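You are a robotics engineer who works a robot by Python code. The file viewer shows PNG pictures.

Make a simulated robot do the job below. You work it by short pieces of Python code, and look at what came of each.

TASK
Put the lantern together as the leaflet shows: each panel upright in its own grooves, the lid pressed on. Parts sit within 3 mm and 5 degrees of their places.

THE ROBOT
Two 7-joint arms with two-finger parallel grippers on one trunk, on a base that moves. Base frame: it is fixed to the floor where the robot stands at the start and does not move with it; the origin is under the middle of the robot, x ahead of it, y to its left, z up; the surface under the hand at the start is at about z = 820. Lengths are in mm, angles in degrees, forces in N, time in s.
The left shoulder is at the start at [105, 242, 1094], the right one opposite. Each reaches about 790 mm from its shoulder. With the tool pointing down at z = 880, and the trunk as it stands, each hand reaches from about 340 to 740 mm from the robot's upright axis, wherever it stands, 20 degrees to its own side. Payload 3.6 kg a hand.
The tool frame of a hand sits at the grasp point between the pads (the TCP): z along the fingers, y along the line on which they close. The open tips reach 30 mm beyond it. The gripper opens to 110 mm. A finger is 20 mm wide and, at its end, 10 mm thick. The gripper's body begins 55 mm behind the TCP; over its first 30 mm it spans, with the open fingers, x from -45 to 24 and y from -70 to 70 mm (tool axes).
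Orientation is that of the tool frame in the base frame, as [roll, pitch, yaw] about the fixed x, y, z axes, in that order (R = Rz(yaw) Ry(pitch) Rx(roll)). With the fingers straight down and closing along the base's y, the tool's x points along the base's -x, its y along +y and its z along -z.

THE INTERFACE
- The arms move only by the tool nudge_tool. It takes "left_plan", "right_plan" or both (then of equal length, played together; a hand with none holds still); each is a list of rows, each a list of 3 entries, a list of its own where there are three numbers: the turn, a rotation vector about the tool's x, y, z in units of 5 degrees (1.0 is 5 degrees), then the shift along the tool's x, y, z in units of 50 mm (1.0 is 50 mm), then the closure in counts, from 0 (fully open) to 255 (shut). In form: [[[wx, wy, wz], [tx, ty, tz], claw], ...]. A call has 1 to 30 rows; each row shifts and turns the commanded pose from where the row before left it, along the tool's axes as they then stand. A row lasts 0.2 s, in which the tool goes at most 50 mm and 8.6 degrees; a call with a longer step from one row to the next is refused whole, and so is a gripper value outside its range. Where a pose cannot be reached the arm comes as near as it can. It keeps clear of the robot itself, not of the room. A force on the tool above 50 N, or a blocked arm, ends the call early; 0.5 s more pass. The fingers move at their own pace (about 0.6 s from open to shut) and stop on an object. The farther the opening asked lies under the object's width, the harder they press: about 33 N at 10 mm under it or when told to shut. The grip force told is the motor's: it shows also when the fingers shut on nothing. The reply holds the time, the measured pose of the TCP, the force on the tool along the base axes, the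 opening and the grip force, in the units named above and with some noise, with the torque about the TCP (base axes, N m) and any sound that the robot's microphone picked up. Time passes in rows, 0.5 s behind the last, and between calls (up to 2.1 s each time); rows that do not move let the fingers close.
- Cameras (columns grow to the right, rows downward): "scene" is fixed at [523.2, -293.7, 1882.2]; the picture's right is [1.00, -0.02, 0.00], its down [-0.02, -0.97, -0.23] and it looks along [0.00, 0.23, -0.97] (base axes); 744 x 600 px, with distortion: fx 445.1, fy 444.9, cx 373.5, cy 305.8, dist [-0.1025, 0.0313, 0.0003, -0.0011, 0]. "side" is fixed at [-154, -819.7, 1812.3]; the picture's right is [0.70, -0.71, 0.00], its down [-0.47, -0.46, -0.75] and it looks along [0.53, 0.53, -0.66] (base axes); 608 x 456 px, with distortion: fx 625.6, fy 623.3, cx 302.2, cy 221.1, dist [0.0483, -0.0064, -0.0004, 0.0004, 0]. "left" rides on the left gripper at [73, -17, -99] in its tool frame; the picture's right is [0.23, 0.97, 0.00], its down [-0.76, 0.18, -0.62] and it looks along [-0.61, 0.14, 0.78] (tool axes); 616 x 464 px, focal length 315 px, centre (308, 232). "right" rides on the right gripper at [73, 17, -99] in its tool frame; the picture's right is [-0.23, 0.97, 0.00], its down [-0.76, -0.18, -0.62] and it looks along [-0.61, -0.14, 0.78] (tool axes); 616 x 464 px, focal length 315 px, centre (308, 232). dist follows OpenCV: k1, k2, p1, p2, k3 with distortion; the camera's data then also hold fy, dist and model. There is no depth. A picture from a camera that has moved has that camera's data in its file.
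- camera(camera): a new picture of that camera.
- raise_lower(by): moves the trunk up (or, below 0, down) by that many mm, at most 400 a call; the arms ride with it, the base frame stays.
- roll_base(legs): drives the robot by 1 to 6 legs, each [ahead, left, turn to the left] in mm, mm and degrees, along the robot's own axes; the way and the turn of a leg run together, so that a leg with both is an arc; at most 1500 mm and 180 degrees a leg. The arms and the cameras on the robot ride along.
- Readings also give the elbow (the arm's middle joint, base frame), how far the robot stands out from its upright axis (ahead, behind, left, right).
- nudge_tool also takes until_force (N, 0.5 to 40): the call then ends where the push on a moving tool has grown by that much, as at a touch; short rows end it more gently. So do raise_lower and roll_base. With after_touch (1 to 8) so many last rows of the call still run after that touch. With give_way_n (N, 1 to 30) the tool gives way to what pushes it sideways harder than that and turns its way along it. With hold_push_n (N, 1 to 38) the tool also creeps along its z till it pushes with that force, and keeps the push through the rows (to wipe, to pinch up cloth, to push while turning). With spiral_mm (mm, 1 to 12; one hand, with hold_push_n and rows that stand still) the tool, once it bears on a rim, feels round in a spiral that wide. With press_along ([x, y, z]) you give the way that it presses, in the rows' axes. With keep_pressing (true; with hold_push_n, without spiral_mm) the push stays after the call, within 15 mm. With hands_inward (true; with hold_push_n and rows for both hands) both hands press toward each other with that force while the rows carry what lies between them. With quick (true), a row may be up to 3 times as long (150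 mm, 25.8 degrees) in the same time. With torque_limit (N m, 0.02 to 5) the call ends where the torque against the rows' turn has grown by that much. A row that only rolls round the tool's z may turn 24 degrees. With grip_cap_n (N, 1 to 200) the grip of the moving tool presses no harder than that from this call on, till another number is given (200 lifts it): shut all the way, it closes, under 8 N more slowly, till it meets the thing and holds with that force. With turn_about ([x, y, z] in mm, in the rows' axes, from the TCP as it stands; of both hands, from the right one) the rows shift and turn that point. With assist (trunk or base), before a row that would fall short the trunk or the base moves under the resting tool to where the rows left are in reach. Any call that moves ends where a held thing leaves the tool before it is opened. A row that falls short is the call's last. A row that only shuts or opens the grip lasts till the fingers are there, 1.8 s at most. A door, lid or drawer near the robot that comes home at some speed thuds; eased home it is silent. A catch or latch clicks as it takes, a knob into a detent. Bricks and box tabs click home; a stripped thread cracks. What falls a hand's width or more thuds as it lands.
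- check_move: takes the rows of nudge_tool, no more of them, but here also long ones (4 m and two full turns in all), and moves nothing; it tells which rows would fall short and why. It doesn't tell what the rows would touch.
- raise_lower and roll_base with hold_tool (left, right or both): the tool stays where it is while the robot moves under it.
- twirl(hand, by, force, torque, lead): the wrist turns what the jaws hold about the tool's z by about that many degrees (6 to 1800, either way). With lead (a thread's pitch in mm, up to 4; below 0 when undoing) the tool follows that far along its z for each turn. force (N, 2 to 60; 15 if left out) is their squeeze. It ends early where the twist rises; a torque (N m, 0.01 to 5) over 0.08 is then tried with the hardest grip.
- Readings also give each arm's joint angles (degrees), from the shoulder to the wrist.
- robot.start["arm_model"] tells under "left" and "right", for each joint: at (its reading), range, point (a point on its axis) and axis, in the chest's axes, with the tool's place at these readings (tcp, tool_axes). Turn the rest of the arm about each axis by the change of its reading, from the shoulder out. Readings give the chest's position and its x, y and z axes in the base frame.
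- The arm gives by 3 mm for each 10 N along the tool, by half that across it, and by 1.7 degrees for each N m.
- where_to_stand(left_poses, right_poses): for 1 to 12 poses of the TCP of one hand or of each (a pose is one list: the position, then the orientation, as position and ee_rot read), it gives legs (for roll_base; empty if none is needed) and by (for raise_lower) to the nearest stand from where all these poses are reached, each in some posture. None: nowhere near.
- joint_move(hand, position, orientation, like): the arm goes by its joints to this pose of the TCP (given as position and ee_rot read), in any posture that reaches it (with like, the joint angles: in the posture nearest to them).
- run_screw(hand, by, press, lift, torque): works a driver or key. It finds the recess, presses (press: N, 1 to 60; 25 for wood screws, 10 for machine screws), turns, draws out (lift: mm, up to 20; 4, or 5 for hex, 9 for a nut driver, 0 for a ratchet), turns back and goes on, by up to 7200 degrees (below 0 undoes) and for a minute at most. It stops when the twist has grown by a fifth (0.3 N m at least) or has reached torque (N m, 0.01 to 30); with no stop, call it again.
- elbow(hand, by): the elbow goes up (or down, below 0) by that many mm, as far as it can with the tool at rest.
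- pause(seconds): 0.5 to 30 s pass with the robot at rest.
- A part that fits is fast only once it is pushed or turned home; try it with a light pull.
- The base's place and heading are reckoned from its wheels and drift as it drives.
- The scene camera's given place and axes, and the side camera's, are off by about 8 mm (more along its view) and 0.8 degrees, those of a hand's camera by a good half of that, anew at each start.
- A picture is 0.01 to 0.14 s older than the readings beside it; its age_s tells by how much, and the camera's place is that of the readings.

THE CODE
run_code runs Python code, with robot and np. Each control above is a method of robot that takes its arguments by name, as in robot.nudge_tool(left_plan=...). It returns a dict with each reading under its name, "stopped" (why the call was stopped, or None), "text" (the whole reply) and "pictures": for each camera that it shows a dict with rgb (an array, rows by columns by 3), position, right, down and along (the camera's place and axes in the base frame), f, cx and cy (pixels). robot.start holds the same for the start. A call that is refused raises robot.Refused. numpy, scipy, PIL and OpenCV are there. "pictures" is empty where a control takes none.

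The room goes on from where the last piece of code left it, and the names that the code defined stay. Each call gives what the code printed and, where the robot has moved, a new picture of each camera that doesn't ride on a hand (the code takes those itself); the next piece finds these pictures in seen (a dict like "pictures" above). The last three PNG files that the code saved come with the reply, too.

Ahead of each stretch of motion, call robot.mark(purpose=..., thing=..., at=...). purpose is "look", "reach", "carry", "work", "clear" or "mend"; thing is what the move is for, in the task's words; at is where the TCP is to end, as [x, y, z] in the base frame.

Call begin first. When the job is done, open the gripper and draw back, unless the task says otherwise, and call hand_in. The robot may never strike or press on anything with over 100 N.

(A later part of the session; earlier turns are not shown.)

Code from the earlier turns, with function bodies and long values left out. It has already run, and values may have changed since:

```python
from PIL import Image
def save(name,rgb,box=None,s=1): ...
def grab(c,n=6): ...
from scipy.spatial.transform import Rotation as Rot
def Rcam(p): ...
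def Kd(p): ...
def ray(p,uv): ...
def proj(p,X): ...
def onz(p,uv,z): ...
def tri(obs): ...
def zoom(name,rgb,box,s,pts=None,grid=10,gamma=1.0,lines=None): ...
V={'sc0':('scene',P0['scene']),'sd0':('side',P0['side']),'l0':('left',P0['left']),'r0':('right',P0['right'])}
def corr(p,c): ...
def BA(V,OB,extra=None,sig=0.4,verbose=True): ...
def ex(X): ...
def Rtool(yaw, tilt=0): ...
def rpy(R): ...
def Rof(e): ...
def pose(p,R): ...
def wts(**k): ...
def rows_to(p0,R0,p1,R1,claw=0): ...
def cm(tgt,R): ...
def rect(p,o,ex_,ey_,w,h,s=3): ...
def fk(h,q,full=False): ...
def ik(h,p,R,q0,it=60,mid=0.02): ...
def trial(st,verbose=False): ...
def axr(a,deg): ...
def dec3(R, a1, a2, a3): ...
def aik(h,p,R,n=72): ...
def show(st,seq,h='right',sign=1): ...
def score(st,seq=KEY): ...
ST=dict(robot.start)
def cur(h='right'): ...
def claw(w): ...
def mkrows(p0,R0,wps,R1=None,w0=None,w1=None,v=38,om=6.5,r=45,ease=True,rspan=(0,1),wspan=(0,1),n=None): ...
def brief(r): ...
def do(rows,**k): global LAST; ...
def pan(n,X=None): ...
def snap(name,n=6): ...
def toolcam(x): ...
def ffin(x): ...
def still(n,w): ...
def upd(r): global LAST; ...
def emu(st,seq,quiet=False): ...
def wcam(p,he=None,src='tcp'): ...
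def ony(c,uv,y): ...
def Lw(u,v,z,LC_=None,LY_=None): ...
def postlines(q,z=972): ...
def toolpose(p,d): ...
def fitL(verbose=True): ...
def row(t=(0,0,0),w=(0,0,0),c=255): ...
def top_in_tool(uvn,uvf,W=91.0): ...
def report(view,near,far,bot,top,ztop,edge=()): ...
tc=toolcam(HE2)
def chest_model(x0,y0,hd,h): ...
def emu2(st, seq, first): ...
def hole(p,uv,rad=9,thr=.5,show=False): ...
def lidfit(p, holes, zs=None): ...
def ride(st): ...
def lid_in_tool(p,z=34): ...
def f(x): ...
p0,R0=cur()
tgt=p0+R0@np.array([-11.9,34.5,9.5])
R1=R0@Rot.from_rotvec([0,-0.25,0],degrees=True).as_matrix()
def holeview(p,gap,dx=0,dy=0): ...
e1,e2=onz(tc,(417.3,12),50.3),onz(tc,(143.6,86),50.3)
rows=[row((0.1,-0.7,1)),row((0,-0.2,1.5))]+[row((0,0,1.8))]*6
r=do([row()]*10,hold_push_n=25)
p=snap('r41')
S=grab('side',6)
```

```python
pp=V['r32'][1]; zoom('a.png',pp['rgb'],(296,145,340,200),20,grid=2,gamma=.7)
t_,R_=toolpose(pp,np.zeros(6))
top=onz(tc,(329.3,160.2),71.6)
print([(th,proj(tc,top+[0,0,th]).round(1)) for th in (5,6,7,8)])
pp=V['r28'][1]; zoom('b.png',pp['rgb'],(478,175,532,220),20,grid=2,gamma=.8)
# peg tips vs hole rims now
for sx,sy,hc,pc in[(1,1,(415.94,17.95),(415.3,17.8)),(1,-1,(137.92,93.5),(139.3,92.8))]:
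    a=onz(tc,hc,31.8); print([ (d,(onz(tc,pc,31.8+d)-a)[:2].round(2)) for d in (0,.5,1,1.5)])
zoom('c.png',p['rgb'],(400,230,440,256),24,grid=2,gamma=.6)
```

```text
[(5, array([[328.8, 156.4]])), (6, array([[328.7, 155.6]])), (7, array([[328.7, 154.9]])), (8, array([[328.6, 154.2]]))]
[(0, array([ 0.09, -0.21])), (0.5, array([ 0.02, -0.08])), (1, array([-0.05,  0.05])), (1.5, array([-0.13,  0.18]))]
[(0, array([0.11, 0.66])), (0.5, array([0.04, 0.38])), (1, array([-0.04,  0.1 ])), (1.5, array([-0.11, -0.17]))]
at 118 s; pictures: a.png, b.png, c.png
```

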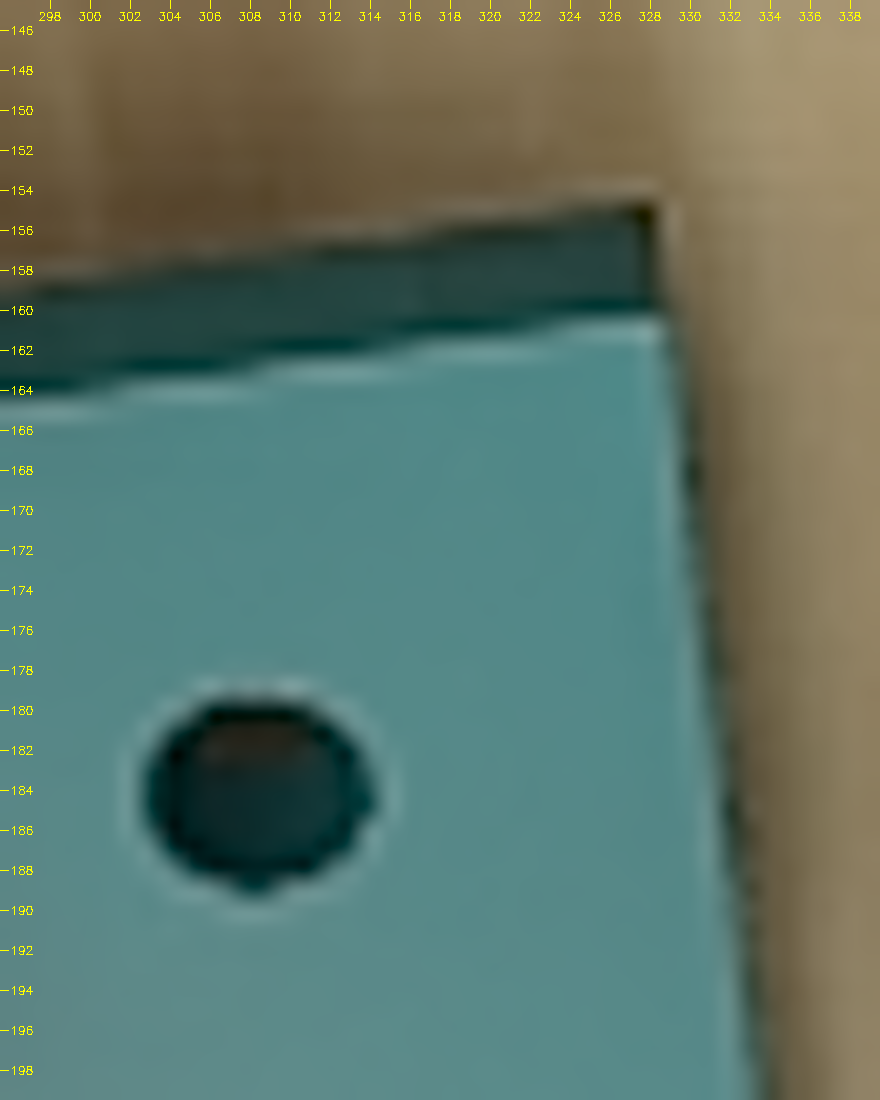

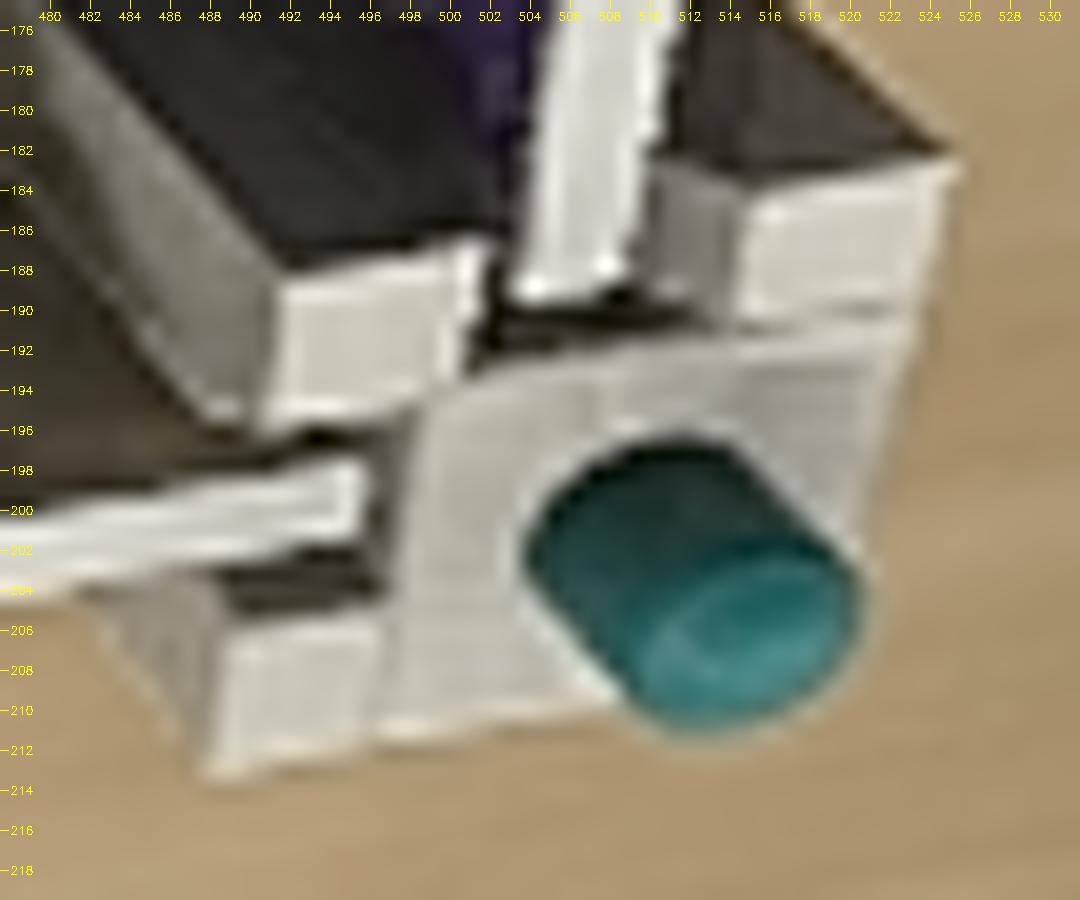

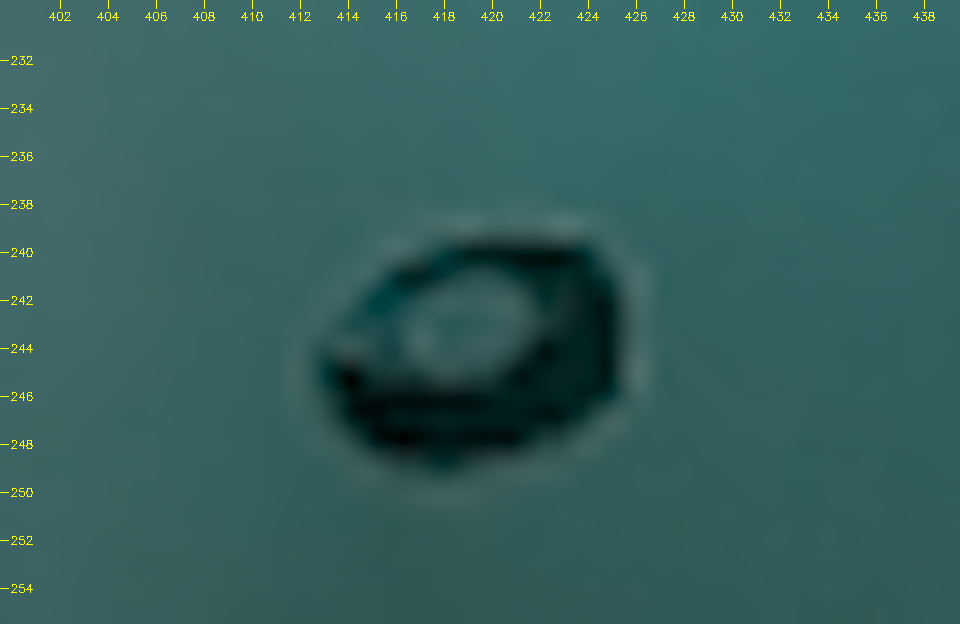

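```python
import inspect
print(cur())
print({k:v for k,v in ST.items() if k not in ('pictures','text')} if isinstance(ST,dict) else ST)
```

```text
(array([ 726.4,  -47.6, 1015.1]), array([[ 0.10626391,  0.9943017 ,  0.00849167],
       [ 0.99433643, -0.10624488, -0.0026627 ],
       [-0.00174533,  0.00872652, -0.9999604 ]]))
{'stopped': None, 'time': 118.3, 'left_position': [291.6, 550.9, 1308.7], 'left_ee_rot': [180.0, 0.3, -150.2], 'left_wrist_force': [-0.6, 0.2, -0.1], 'left_ft_torque': [-0.03, 0.0, -0.01], 'left_gripper_width': 109.9, 'left_finger_force': 0.0, 'left_joint angles': [132.0, 52.7, -108.9, 96.9, 157.3, -124.0, 85.7], 'left_elbow': [14.0, 586.2, 1439.1], 'right_position': [726.4, -47.6, 1015.1], 'right_ee_rot': [179.5, 0.1, 83.9], 'right_wrist_force': [0.5, -3.2, 22.2], 'right_ft_torque': [-0.08, -0.02, 0.0], 'right_gripper_width': 26.5, 'right_finger_force': 32.7, 'right_joint angles': [74.1, 54.8, -79.5, 70.6, -128.6, 97.4, -68.2], 'right_elbow': [504.7, -229.5, 1249.0], 'trunk travel left (down, up)': [-428.0, 336.0], 'robot x, y, heading': [64.5, 70.7, 29.7], 'stands out': [598.0, 307.0, 548.0, 545.0], 'chest position': [79.7, 82.4, 1314.4], 'chest axes': [[0.8669, 0.4953, -0.0563], [-0.4961, 0.8683, -0.0009], [0.0484, 0.0287, 0.9984]], 'arm_model': {'left': {'at': [138.61, 61.87, -97.24, 111.76, 163.86, -133.75, 101.77], 'range': [[-66.0, 170.0], [-23.0, 147.0], [-147.0, 147.0], [2.0, 144.0], [-164.0, 164.0], [-164.0, 164.0], [-172.0, 172.0]], 'point': [[19.3, 173.6, 0.2], [19.3, 241.6, 0.2], [48.5, 324.1, 33.3], [136.1, 503.1, 127.3], [198.8, 451.8, 180.1], [298.5, 302.7, 258.7], [311.6, 302.7, 205.3]], 'axis': [[0.0, -1.0, -0.0001], [-0.7506, -0.0001, 0.6608], [-0.3116, -0.8818, -0.354], [0.6712, 0.0595, -0.7389], [-0.5093, 0.7613, -0.4012], [-0.9426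, 0.1759, 0.2837], [-0.2383, 0.0, 0.9712]], 'slides': [False, False, False, False, False, False, False], 'tcp': [343.8, 302.7, 74.1], 'tool_axes': [[-0.9712, -0.0008, -0.2383], [-0.0008, 1.0, -0.0002], [0.2383, 0.0, -0.9712]]}, 'right': {'at': [145.94, 30.36, -92.01, 105.56, -91.5, 121.92, -144.38], 'range': [[-66.0, 170.0], [-23.0, 147.0], [-147.0, 147.0], [2.0, 144.0], [-164.0, 164.0], [-164.0, 164.0], [-172.0, 172.0]], 'point': [[19.3, -173.8, 0.1], [19.3, -241.8, 0.1], [64.5, -289.1, 67.1], [179.0, -374.4, 234.9], [210.8, -292.8, 275.8], [244.2, -103.5, 313.6], [257.3, -103.5, 260.1]], 'axis': [[0.0, -1.0, -0.0001], [0.8288, 0.0001, -0.5595], [0.4828, -0.5055, 0.7151], [-0.8184, 0.0302, 0.5739], [0.1708, 0.9663, 0.1926], [-0.3711, 0.7039, -0.6056], [0.2379, 0.0002, -0.9713]], 'slides': [False, False, False, False, False, False, False], 'tcp': [289.4, -103.5, 129.0], 'tool_axes': [[-0.9713, -0.0002, -0.2379], [-0.0002, 1.0, 0.0002], [0.2379, 0.0002, -0.9713]]}}, "right joints allow a turn about the tool's z of": [250.0, -110.0], 'left_mean force': [-0.05, -0.02, -0.14], 'right_mean force': [-0.09, -3.19, 19.86], 'stopped in row 6 (right hand)': "the force on the tool changed by as much as was asked; the commanded pose now lies on the row's line, as far along as the tool got", 'stopped in row 24 (right hand)': "the force on the tool changed by as much as was asked; the commanded pose now lies on the row's line, as far along as the tool got", 'stopped in row 5 (right hand)': "the force on the tool changed by as much as was asked; the commanded pose now lies on the row's line, as far along as the tool got", 'stopped in row 26 (right hand)': "the force on the tool changed by as much as was asked; the commanded pose now lies on the row's line, as far along as the tool got",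 'stopped in row 8 (right hand)': "the force on the tool changed by as much as was asked; the commanded pose now lies on the row's line, as far along as the tool got", 'heard': 'snap'}
at 118 s; pictures: none, as the robot has not moved
```

```python
p,R=cur()
robot.mark(purpose="work",thing="lid",at=[float(p[0]),float(p[1]),float(p[2]+1)])
r=do([row(t=(0,0,-2)),row(t=(0,0,-2)),row(t=(0,0,-2)),row(),row(),row()])
print(ST['right_position'],ST['right_wrist_force'],ST.get('right_mean force'),ST['right_gripper_width'])
```

```text
{'stopped': None, 'time': 119.6, 'right_position': [726.5, -47.5, 1015.1], 'right_ee_rot': [179.7, 0.2, 83.8], 'right_wrist_force': [-2.0, -1.8, 11.4], 'right_mean force': [-1.66, -1.68, 10.51], 'right_ft_torque': [-0.04, -0.07, -0.03], 'right_gripper_width': 26.5, 'right_finger_force': 32.5, 'right_joint angles': [74.2, 54.8, -79.6, 70.7, -128.6, 97.6, -68.3], 'right_elbow': [505.1, -227.8, 1252.3], "right joints allow a turn about the tool's z of": [250.0, -110.0], 'robot x, y, heading': [64.5, 70.7, 29.7], 'chest position': [82.7, 81.4, 1313.7], 'chest axes': [[0.8669, 0.4953, -0.057], [-0.4961, 0.8683, -0.0005], [0.0493, 0.0288, 0.9984]]}
['left_mean force: [0.24, 0.24, 0.26]', 'right_mean force: [-1.66, -1.68, 10.51]', "right joints allow a turn about the tool's z of: [250.0, -110.0]"]
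[726.5, -47.5, 1015.1] [-2.0, -1.8, 11.4] [-1.66, -1.68, 10.51] 26.5
at 120 s; pictures: scene, side
```

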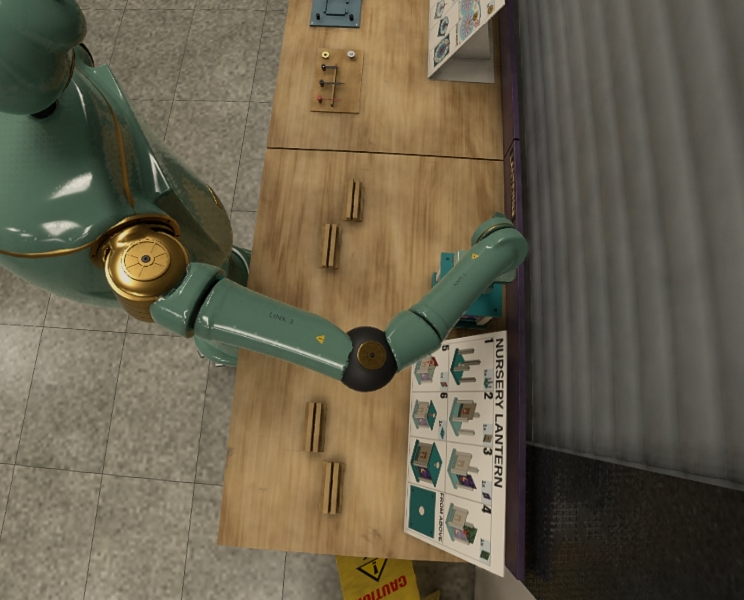

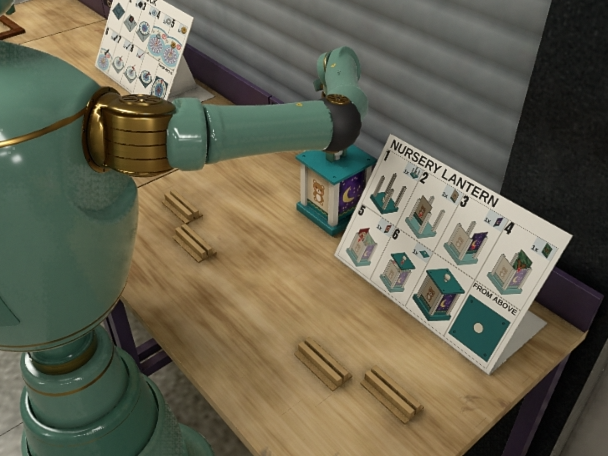

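```python
r=do([row(t=(0,0,-2.5)),row(t=(0,0,-2.5)),row(t=(0,0,-2)),row(t=(0,0,-1)),row(),row(),row()])
print(ST['right_position'],ST['right_wrist_force'],ST.get('right_mean force'),ST['right_gripper_width'])
s=snap('pull')
```

```text
{'stopped': None, 'time': 121.1, 'right_position': [726.4, -48.1, 1013.5], 'right_ee_rot': [-180.0, 0.2, 84.1], 'right_wrist_force': [-2.3, 2.2, -6.9], 'right_mean force': [-1.38, 1.74, -6.24], 'right_ft_torque': [-0.01, -0.09, -0.02], 'right_gripper_width': 26.5, 'right_finger_force': 32.6, 'right_joint angles': [74.4, 55.0, -79.8, 71.0, -128.5, 97.9, -68.5], 'right_elbow': [506.7, -230.8, 1256.6], "right joints allow a turn about the tool's z of": [260.0, -110.0], 'robot x, y, heading': [64.5, 70.7, 29.8], 'chest position': [82.4, 81.3, 1313.7], 'chest axes': [[0.8667, 0.4954, -0.0586], [-0.4962, 0.8682, 0.0001], [0.0509, 0.0289, 0.9983]]}
['left_mean force: [0.02, -0.25, 0.13]', 'right_mean force: [-1.38, 1.74, -6.24]', "right joints allow a turn about the tool's z of: [260.0, -110.0]"]
[726.4, -48.1, 1013.5] [-2.3, 2.2, -6.9] [-1.38, 1.74, -6.24] 26.5
cam in tool [  73.63   18.39 -100.66] [-27.53 -34.46  98.7 ]
at 121 s; pictures: scene, side
```

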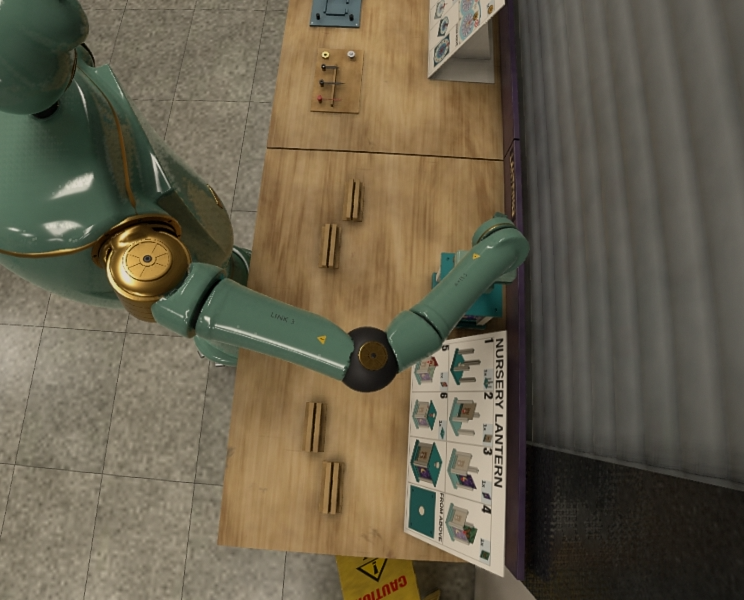

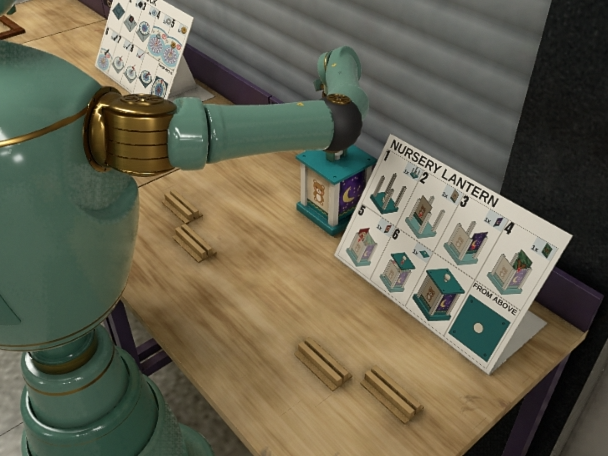

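```python
import os,glob
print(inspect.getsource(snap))
print(type(s), sorted(glob.glob('*.png'),key=os.path.getmtime)[-8:])
from PIL import Image
rgb=s['rgb'] if isinstance(s,dict) else s
Image.fromarray(np.asarray(rgb).astype(np.uint8)).resize((1232,928),Image.BICUBIC).save('pull_big.png')
```

```text
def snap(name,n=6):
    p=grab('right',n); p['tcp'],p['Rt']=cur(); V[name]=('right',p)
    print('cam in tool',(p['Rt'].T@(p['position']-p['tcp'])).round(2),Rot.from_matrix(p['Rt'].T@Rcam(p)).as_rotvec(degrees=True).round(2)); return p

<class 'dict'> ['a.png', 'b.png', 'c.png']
at 121 s; pictures: pull_big.png
```

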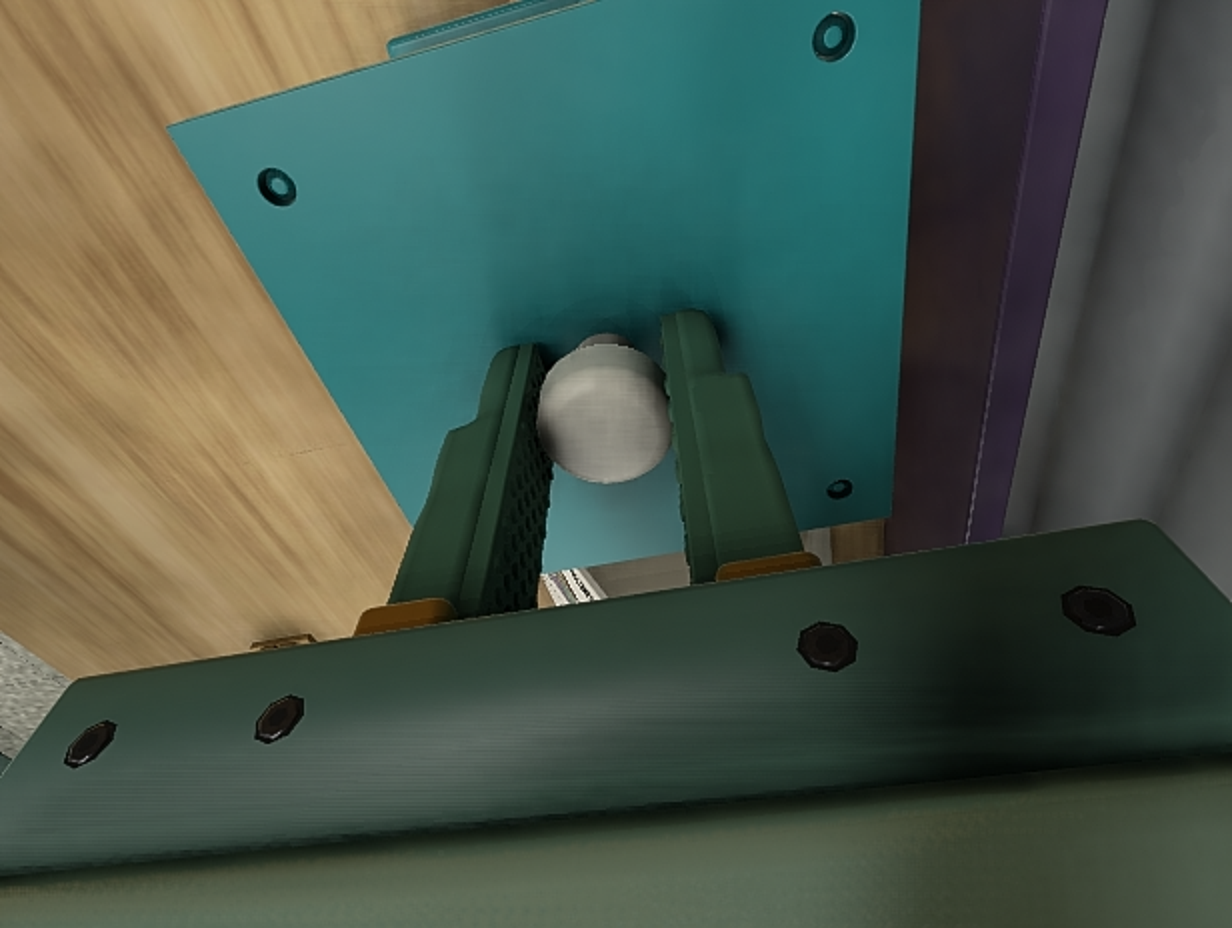

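```python
p,R=cur()
goal=np.array([570.,-10.,1130.])
rel=[row(t=(0,0,3),c=255),row(c=int(claw(60))),row(c=int(claw(70)))]
p0=p.copy()
out=mkrows(p0,R,[p0+[0,0,105],goal],R,70,110,v=36,r=45,wspan=(0.0,0.5))
rows=rel+out
print(len(rows))
print(robot.check_move(right_plan=rows)['text'])
q=p0.copy()
for rw in out:
    q=q+R@np.array(rw[1])*50; print(q.round(0),rw[2])
```

```text
12
every row is in reach
[ 726.  -48. 1026.] 84
[ 726.  -48. 1052.] 64
[ 725.  -48. 1087.] 39
[ 707.  -43. 1115.] 13
[ 675.  -35. 1122.] 0
[ 641.  -27. 1125.] 0
[ 607.  -19. 1127.] 0
[ 582.  -13. 1129.] 0
[ 570.  -10. 1130.] 0
at 121 s; pictures: scene, side
```

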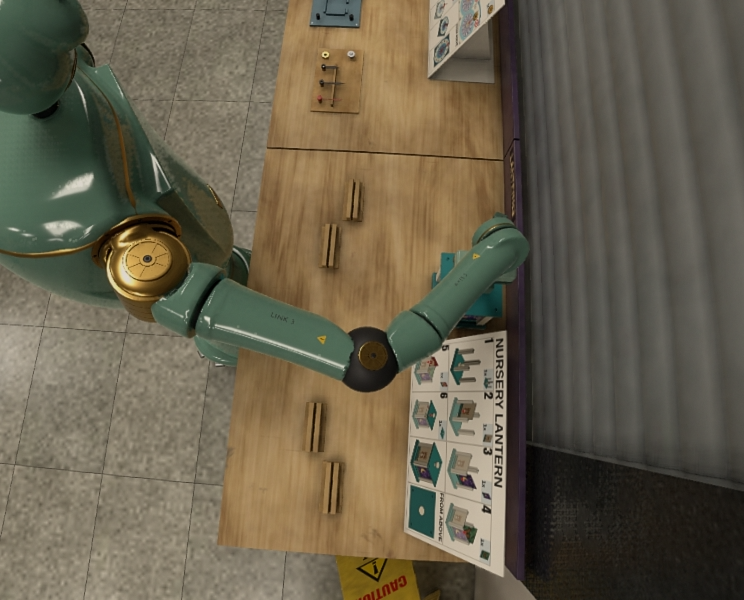

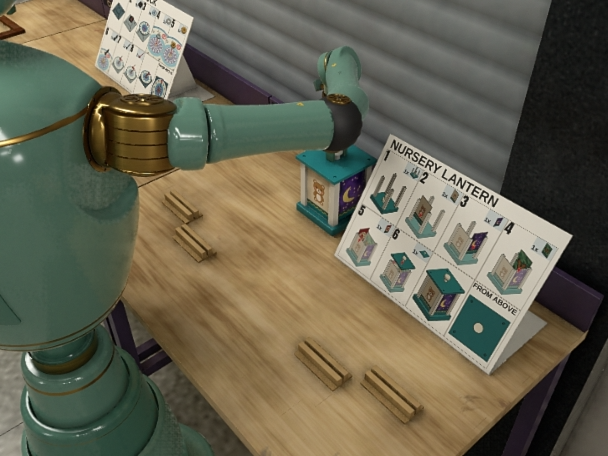

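```python
robot.mark(purpose="clear",thing="lid",at=[float(a) for a in goal])
rows=[row(t=(0,0,3),c=255),row(c=int(claw(70)))]+out
r=do(rows)
print(ST['right_position'],ST['right_wrist_force'],ST['right_gripper_width'])
s=snap('final')
Image.fromarray(np.asarray(s['rgb']).astype(np.uint8)).resize((1232,928),Image.BICUBIC).save('a.png')
sd=grab('side',8); sc=grab('scene',8)
zoom('b.png',sd['rgb'],(285,125,385,245),8)
zoom('c.png',sc['rgb'],(410,230,530,350),7)
```

```text
{'stopped': None, 'time': 124.0, 'right_position': [569.9, -11.4, 1132.4], 'right_ee_rot': [-179.9, 0.1, 84.1], 'right_wrist_force': [-0.1, -0.7, 0.4], 'right_ft_torque': [0.02, 0.0, 0.01], 'right_gripper_width': 110.3, 'right_finger_force': 0.0, 'right_joint angles': [84.8, 67.3, -78.1, 116.3, -130.3, 117.0, -45.0], 'right_elbow': [482.1, -285.6, 1296.1], "right joints allow a turn about the tool's z of": [240.0, -130.0], 'robot x, y, heading': [64.5, 70.7, 29.7], 'chest position': [81.9, 81.1, 1313.8], 'chest axes': [[0.8668, 0.4952, -0.0581], [-0.4961, 0.8683, 0.0001], [0.0504, 0.0288, 0.9983]]}
["right joints allow a turn about the tool's z of: [240.0, -130.0]"]
[569.9, -11.4, 1132.4] [-0.1, -0.7, 0.4] 110.3
cam in tool [ 74.59  17.03 -97.96] [-27.46 -34.42  98.76]
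at 124 s; pictures: scene, side, a.png, b.png, c.png
```

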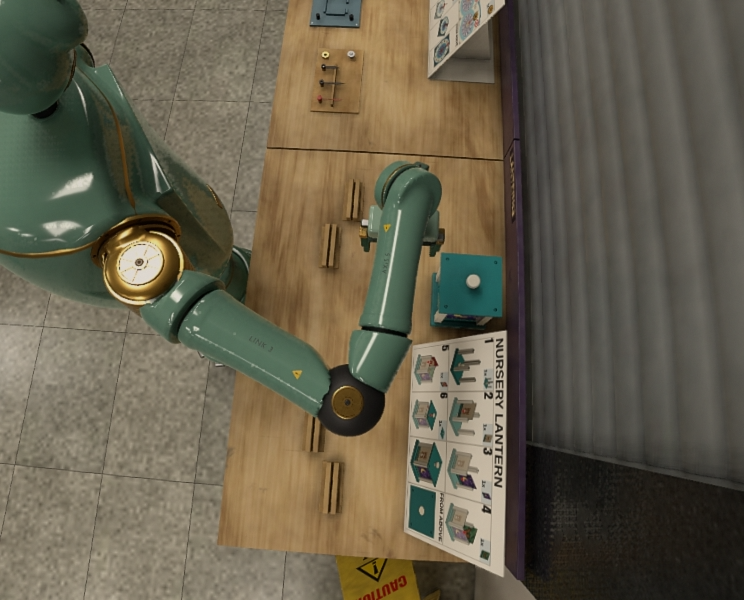

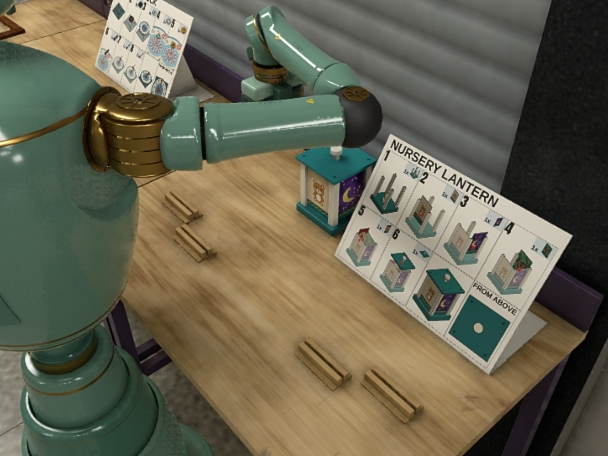

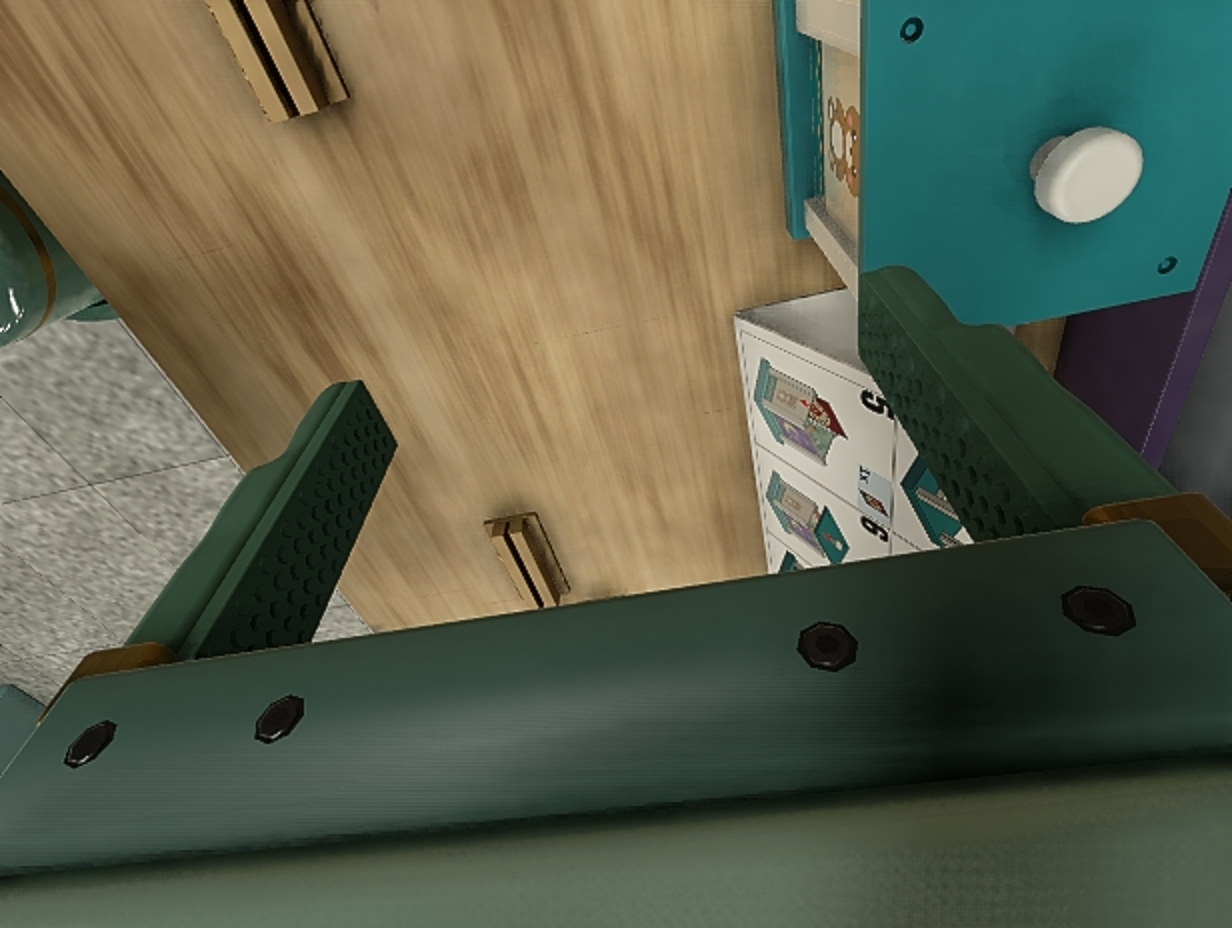

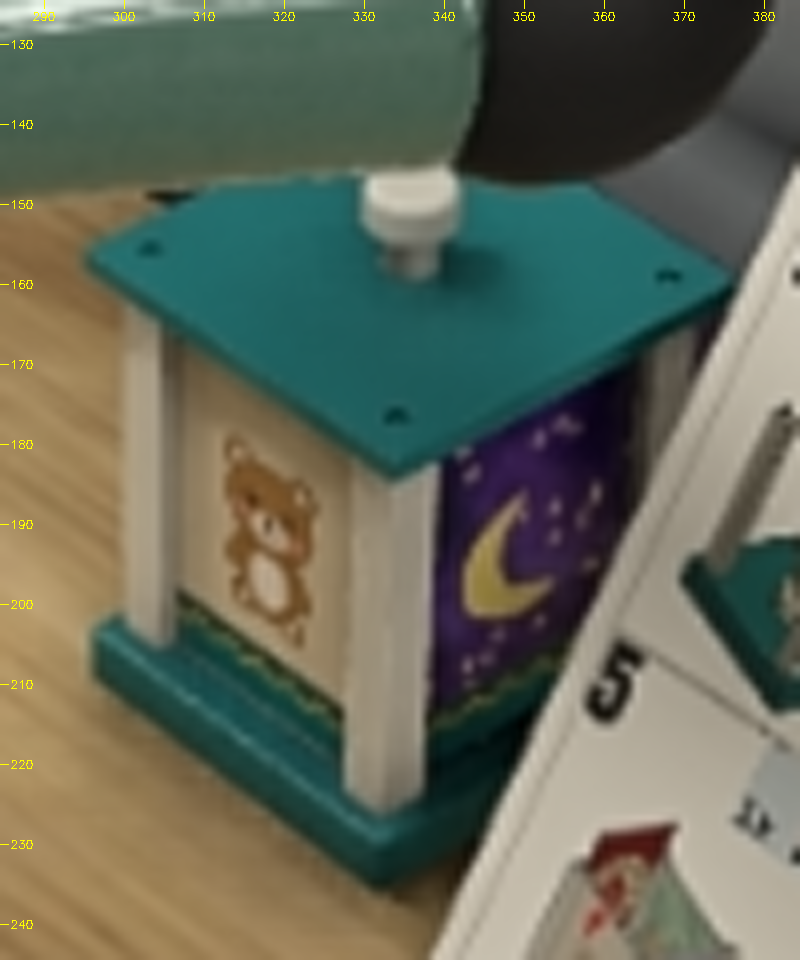

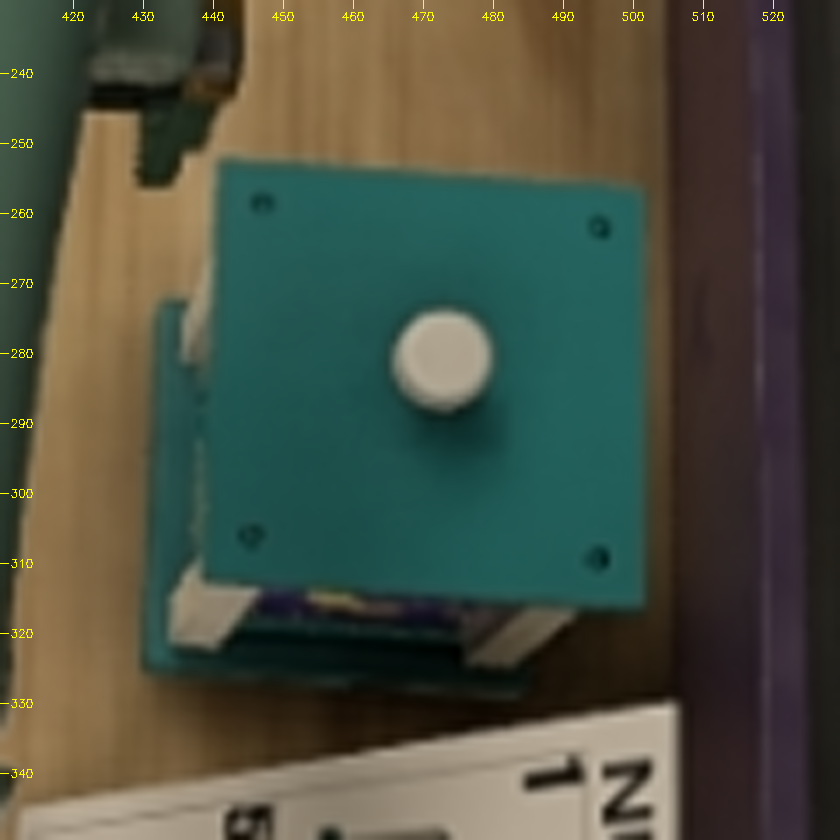

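```python
zoom('a.png',sd['rgb'],(330,130,580,380),5)
```

```text
at 124 s; pictures: a.png
```

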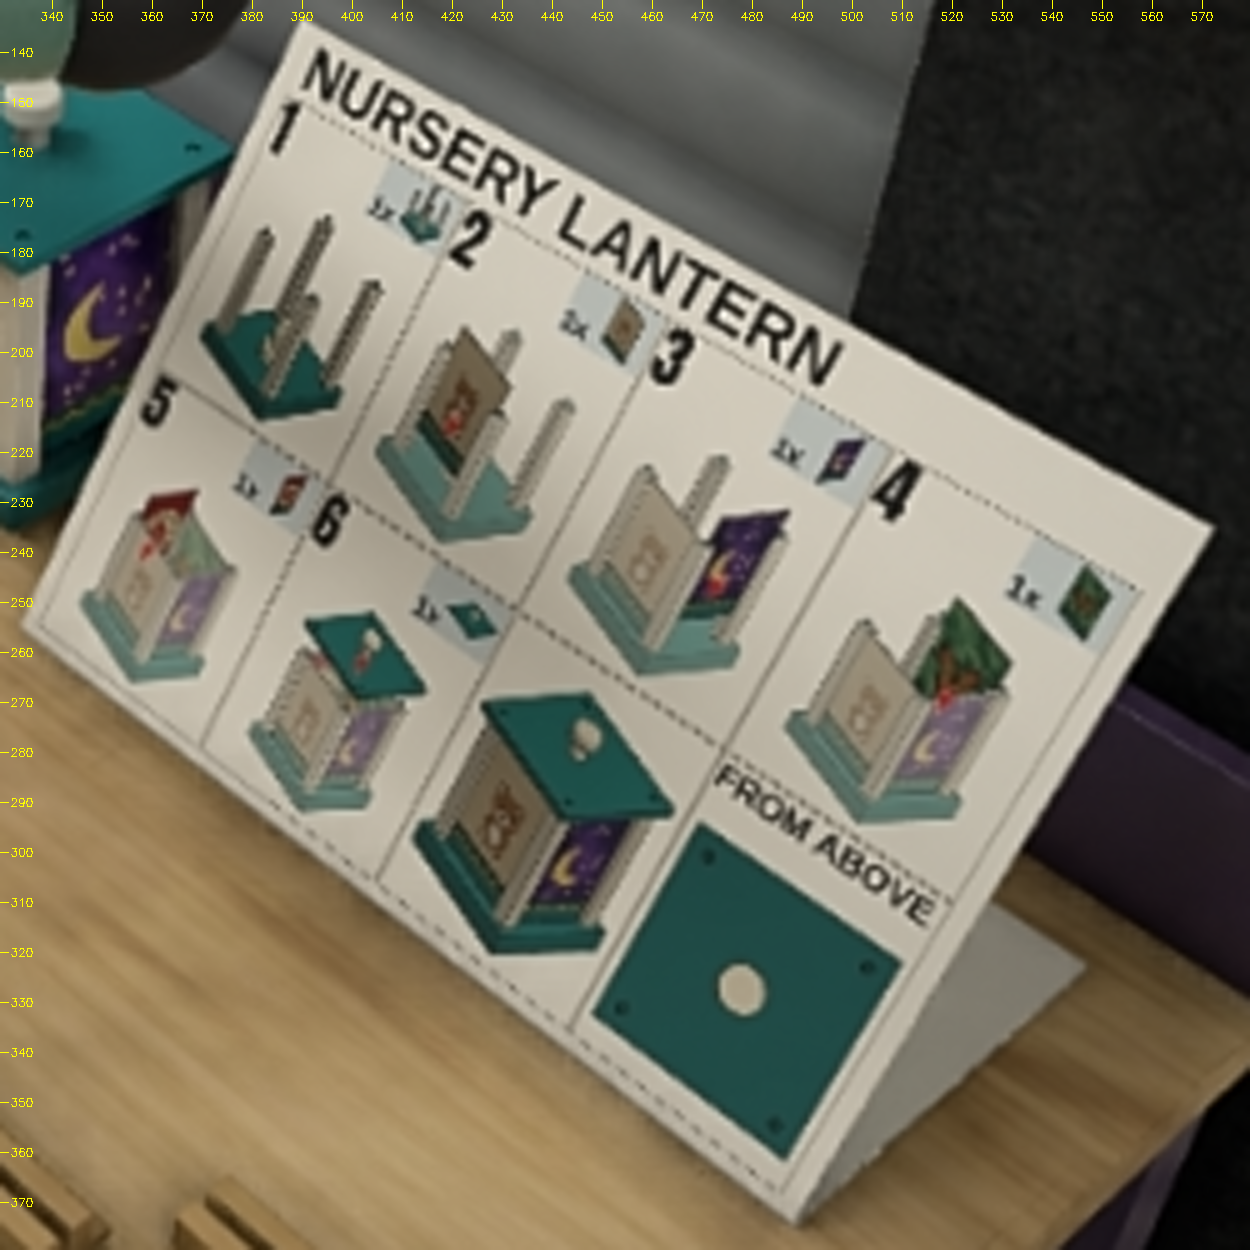

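Request:
hand_in()

```text
Handed in.
```

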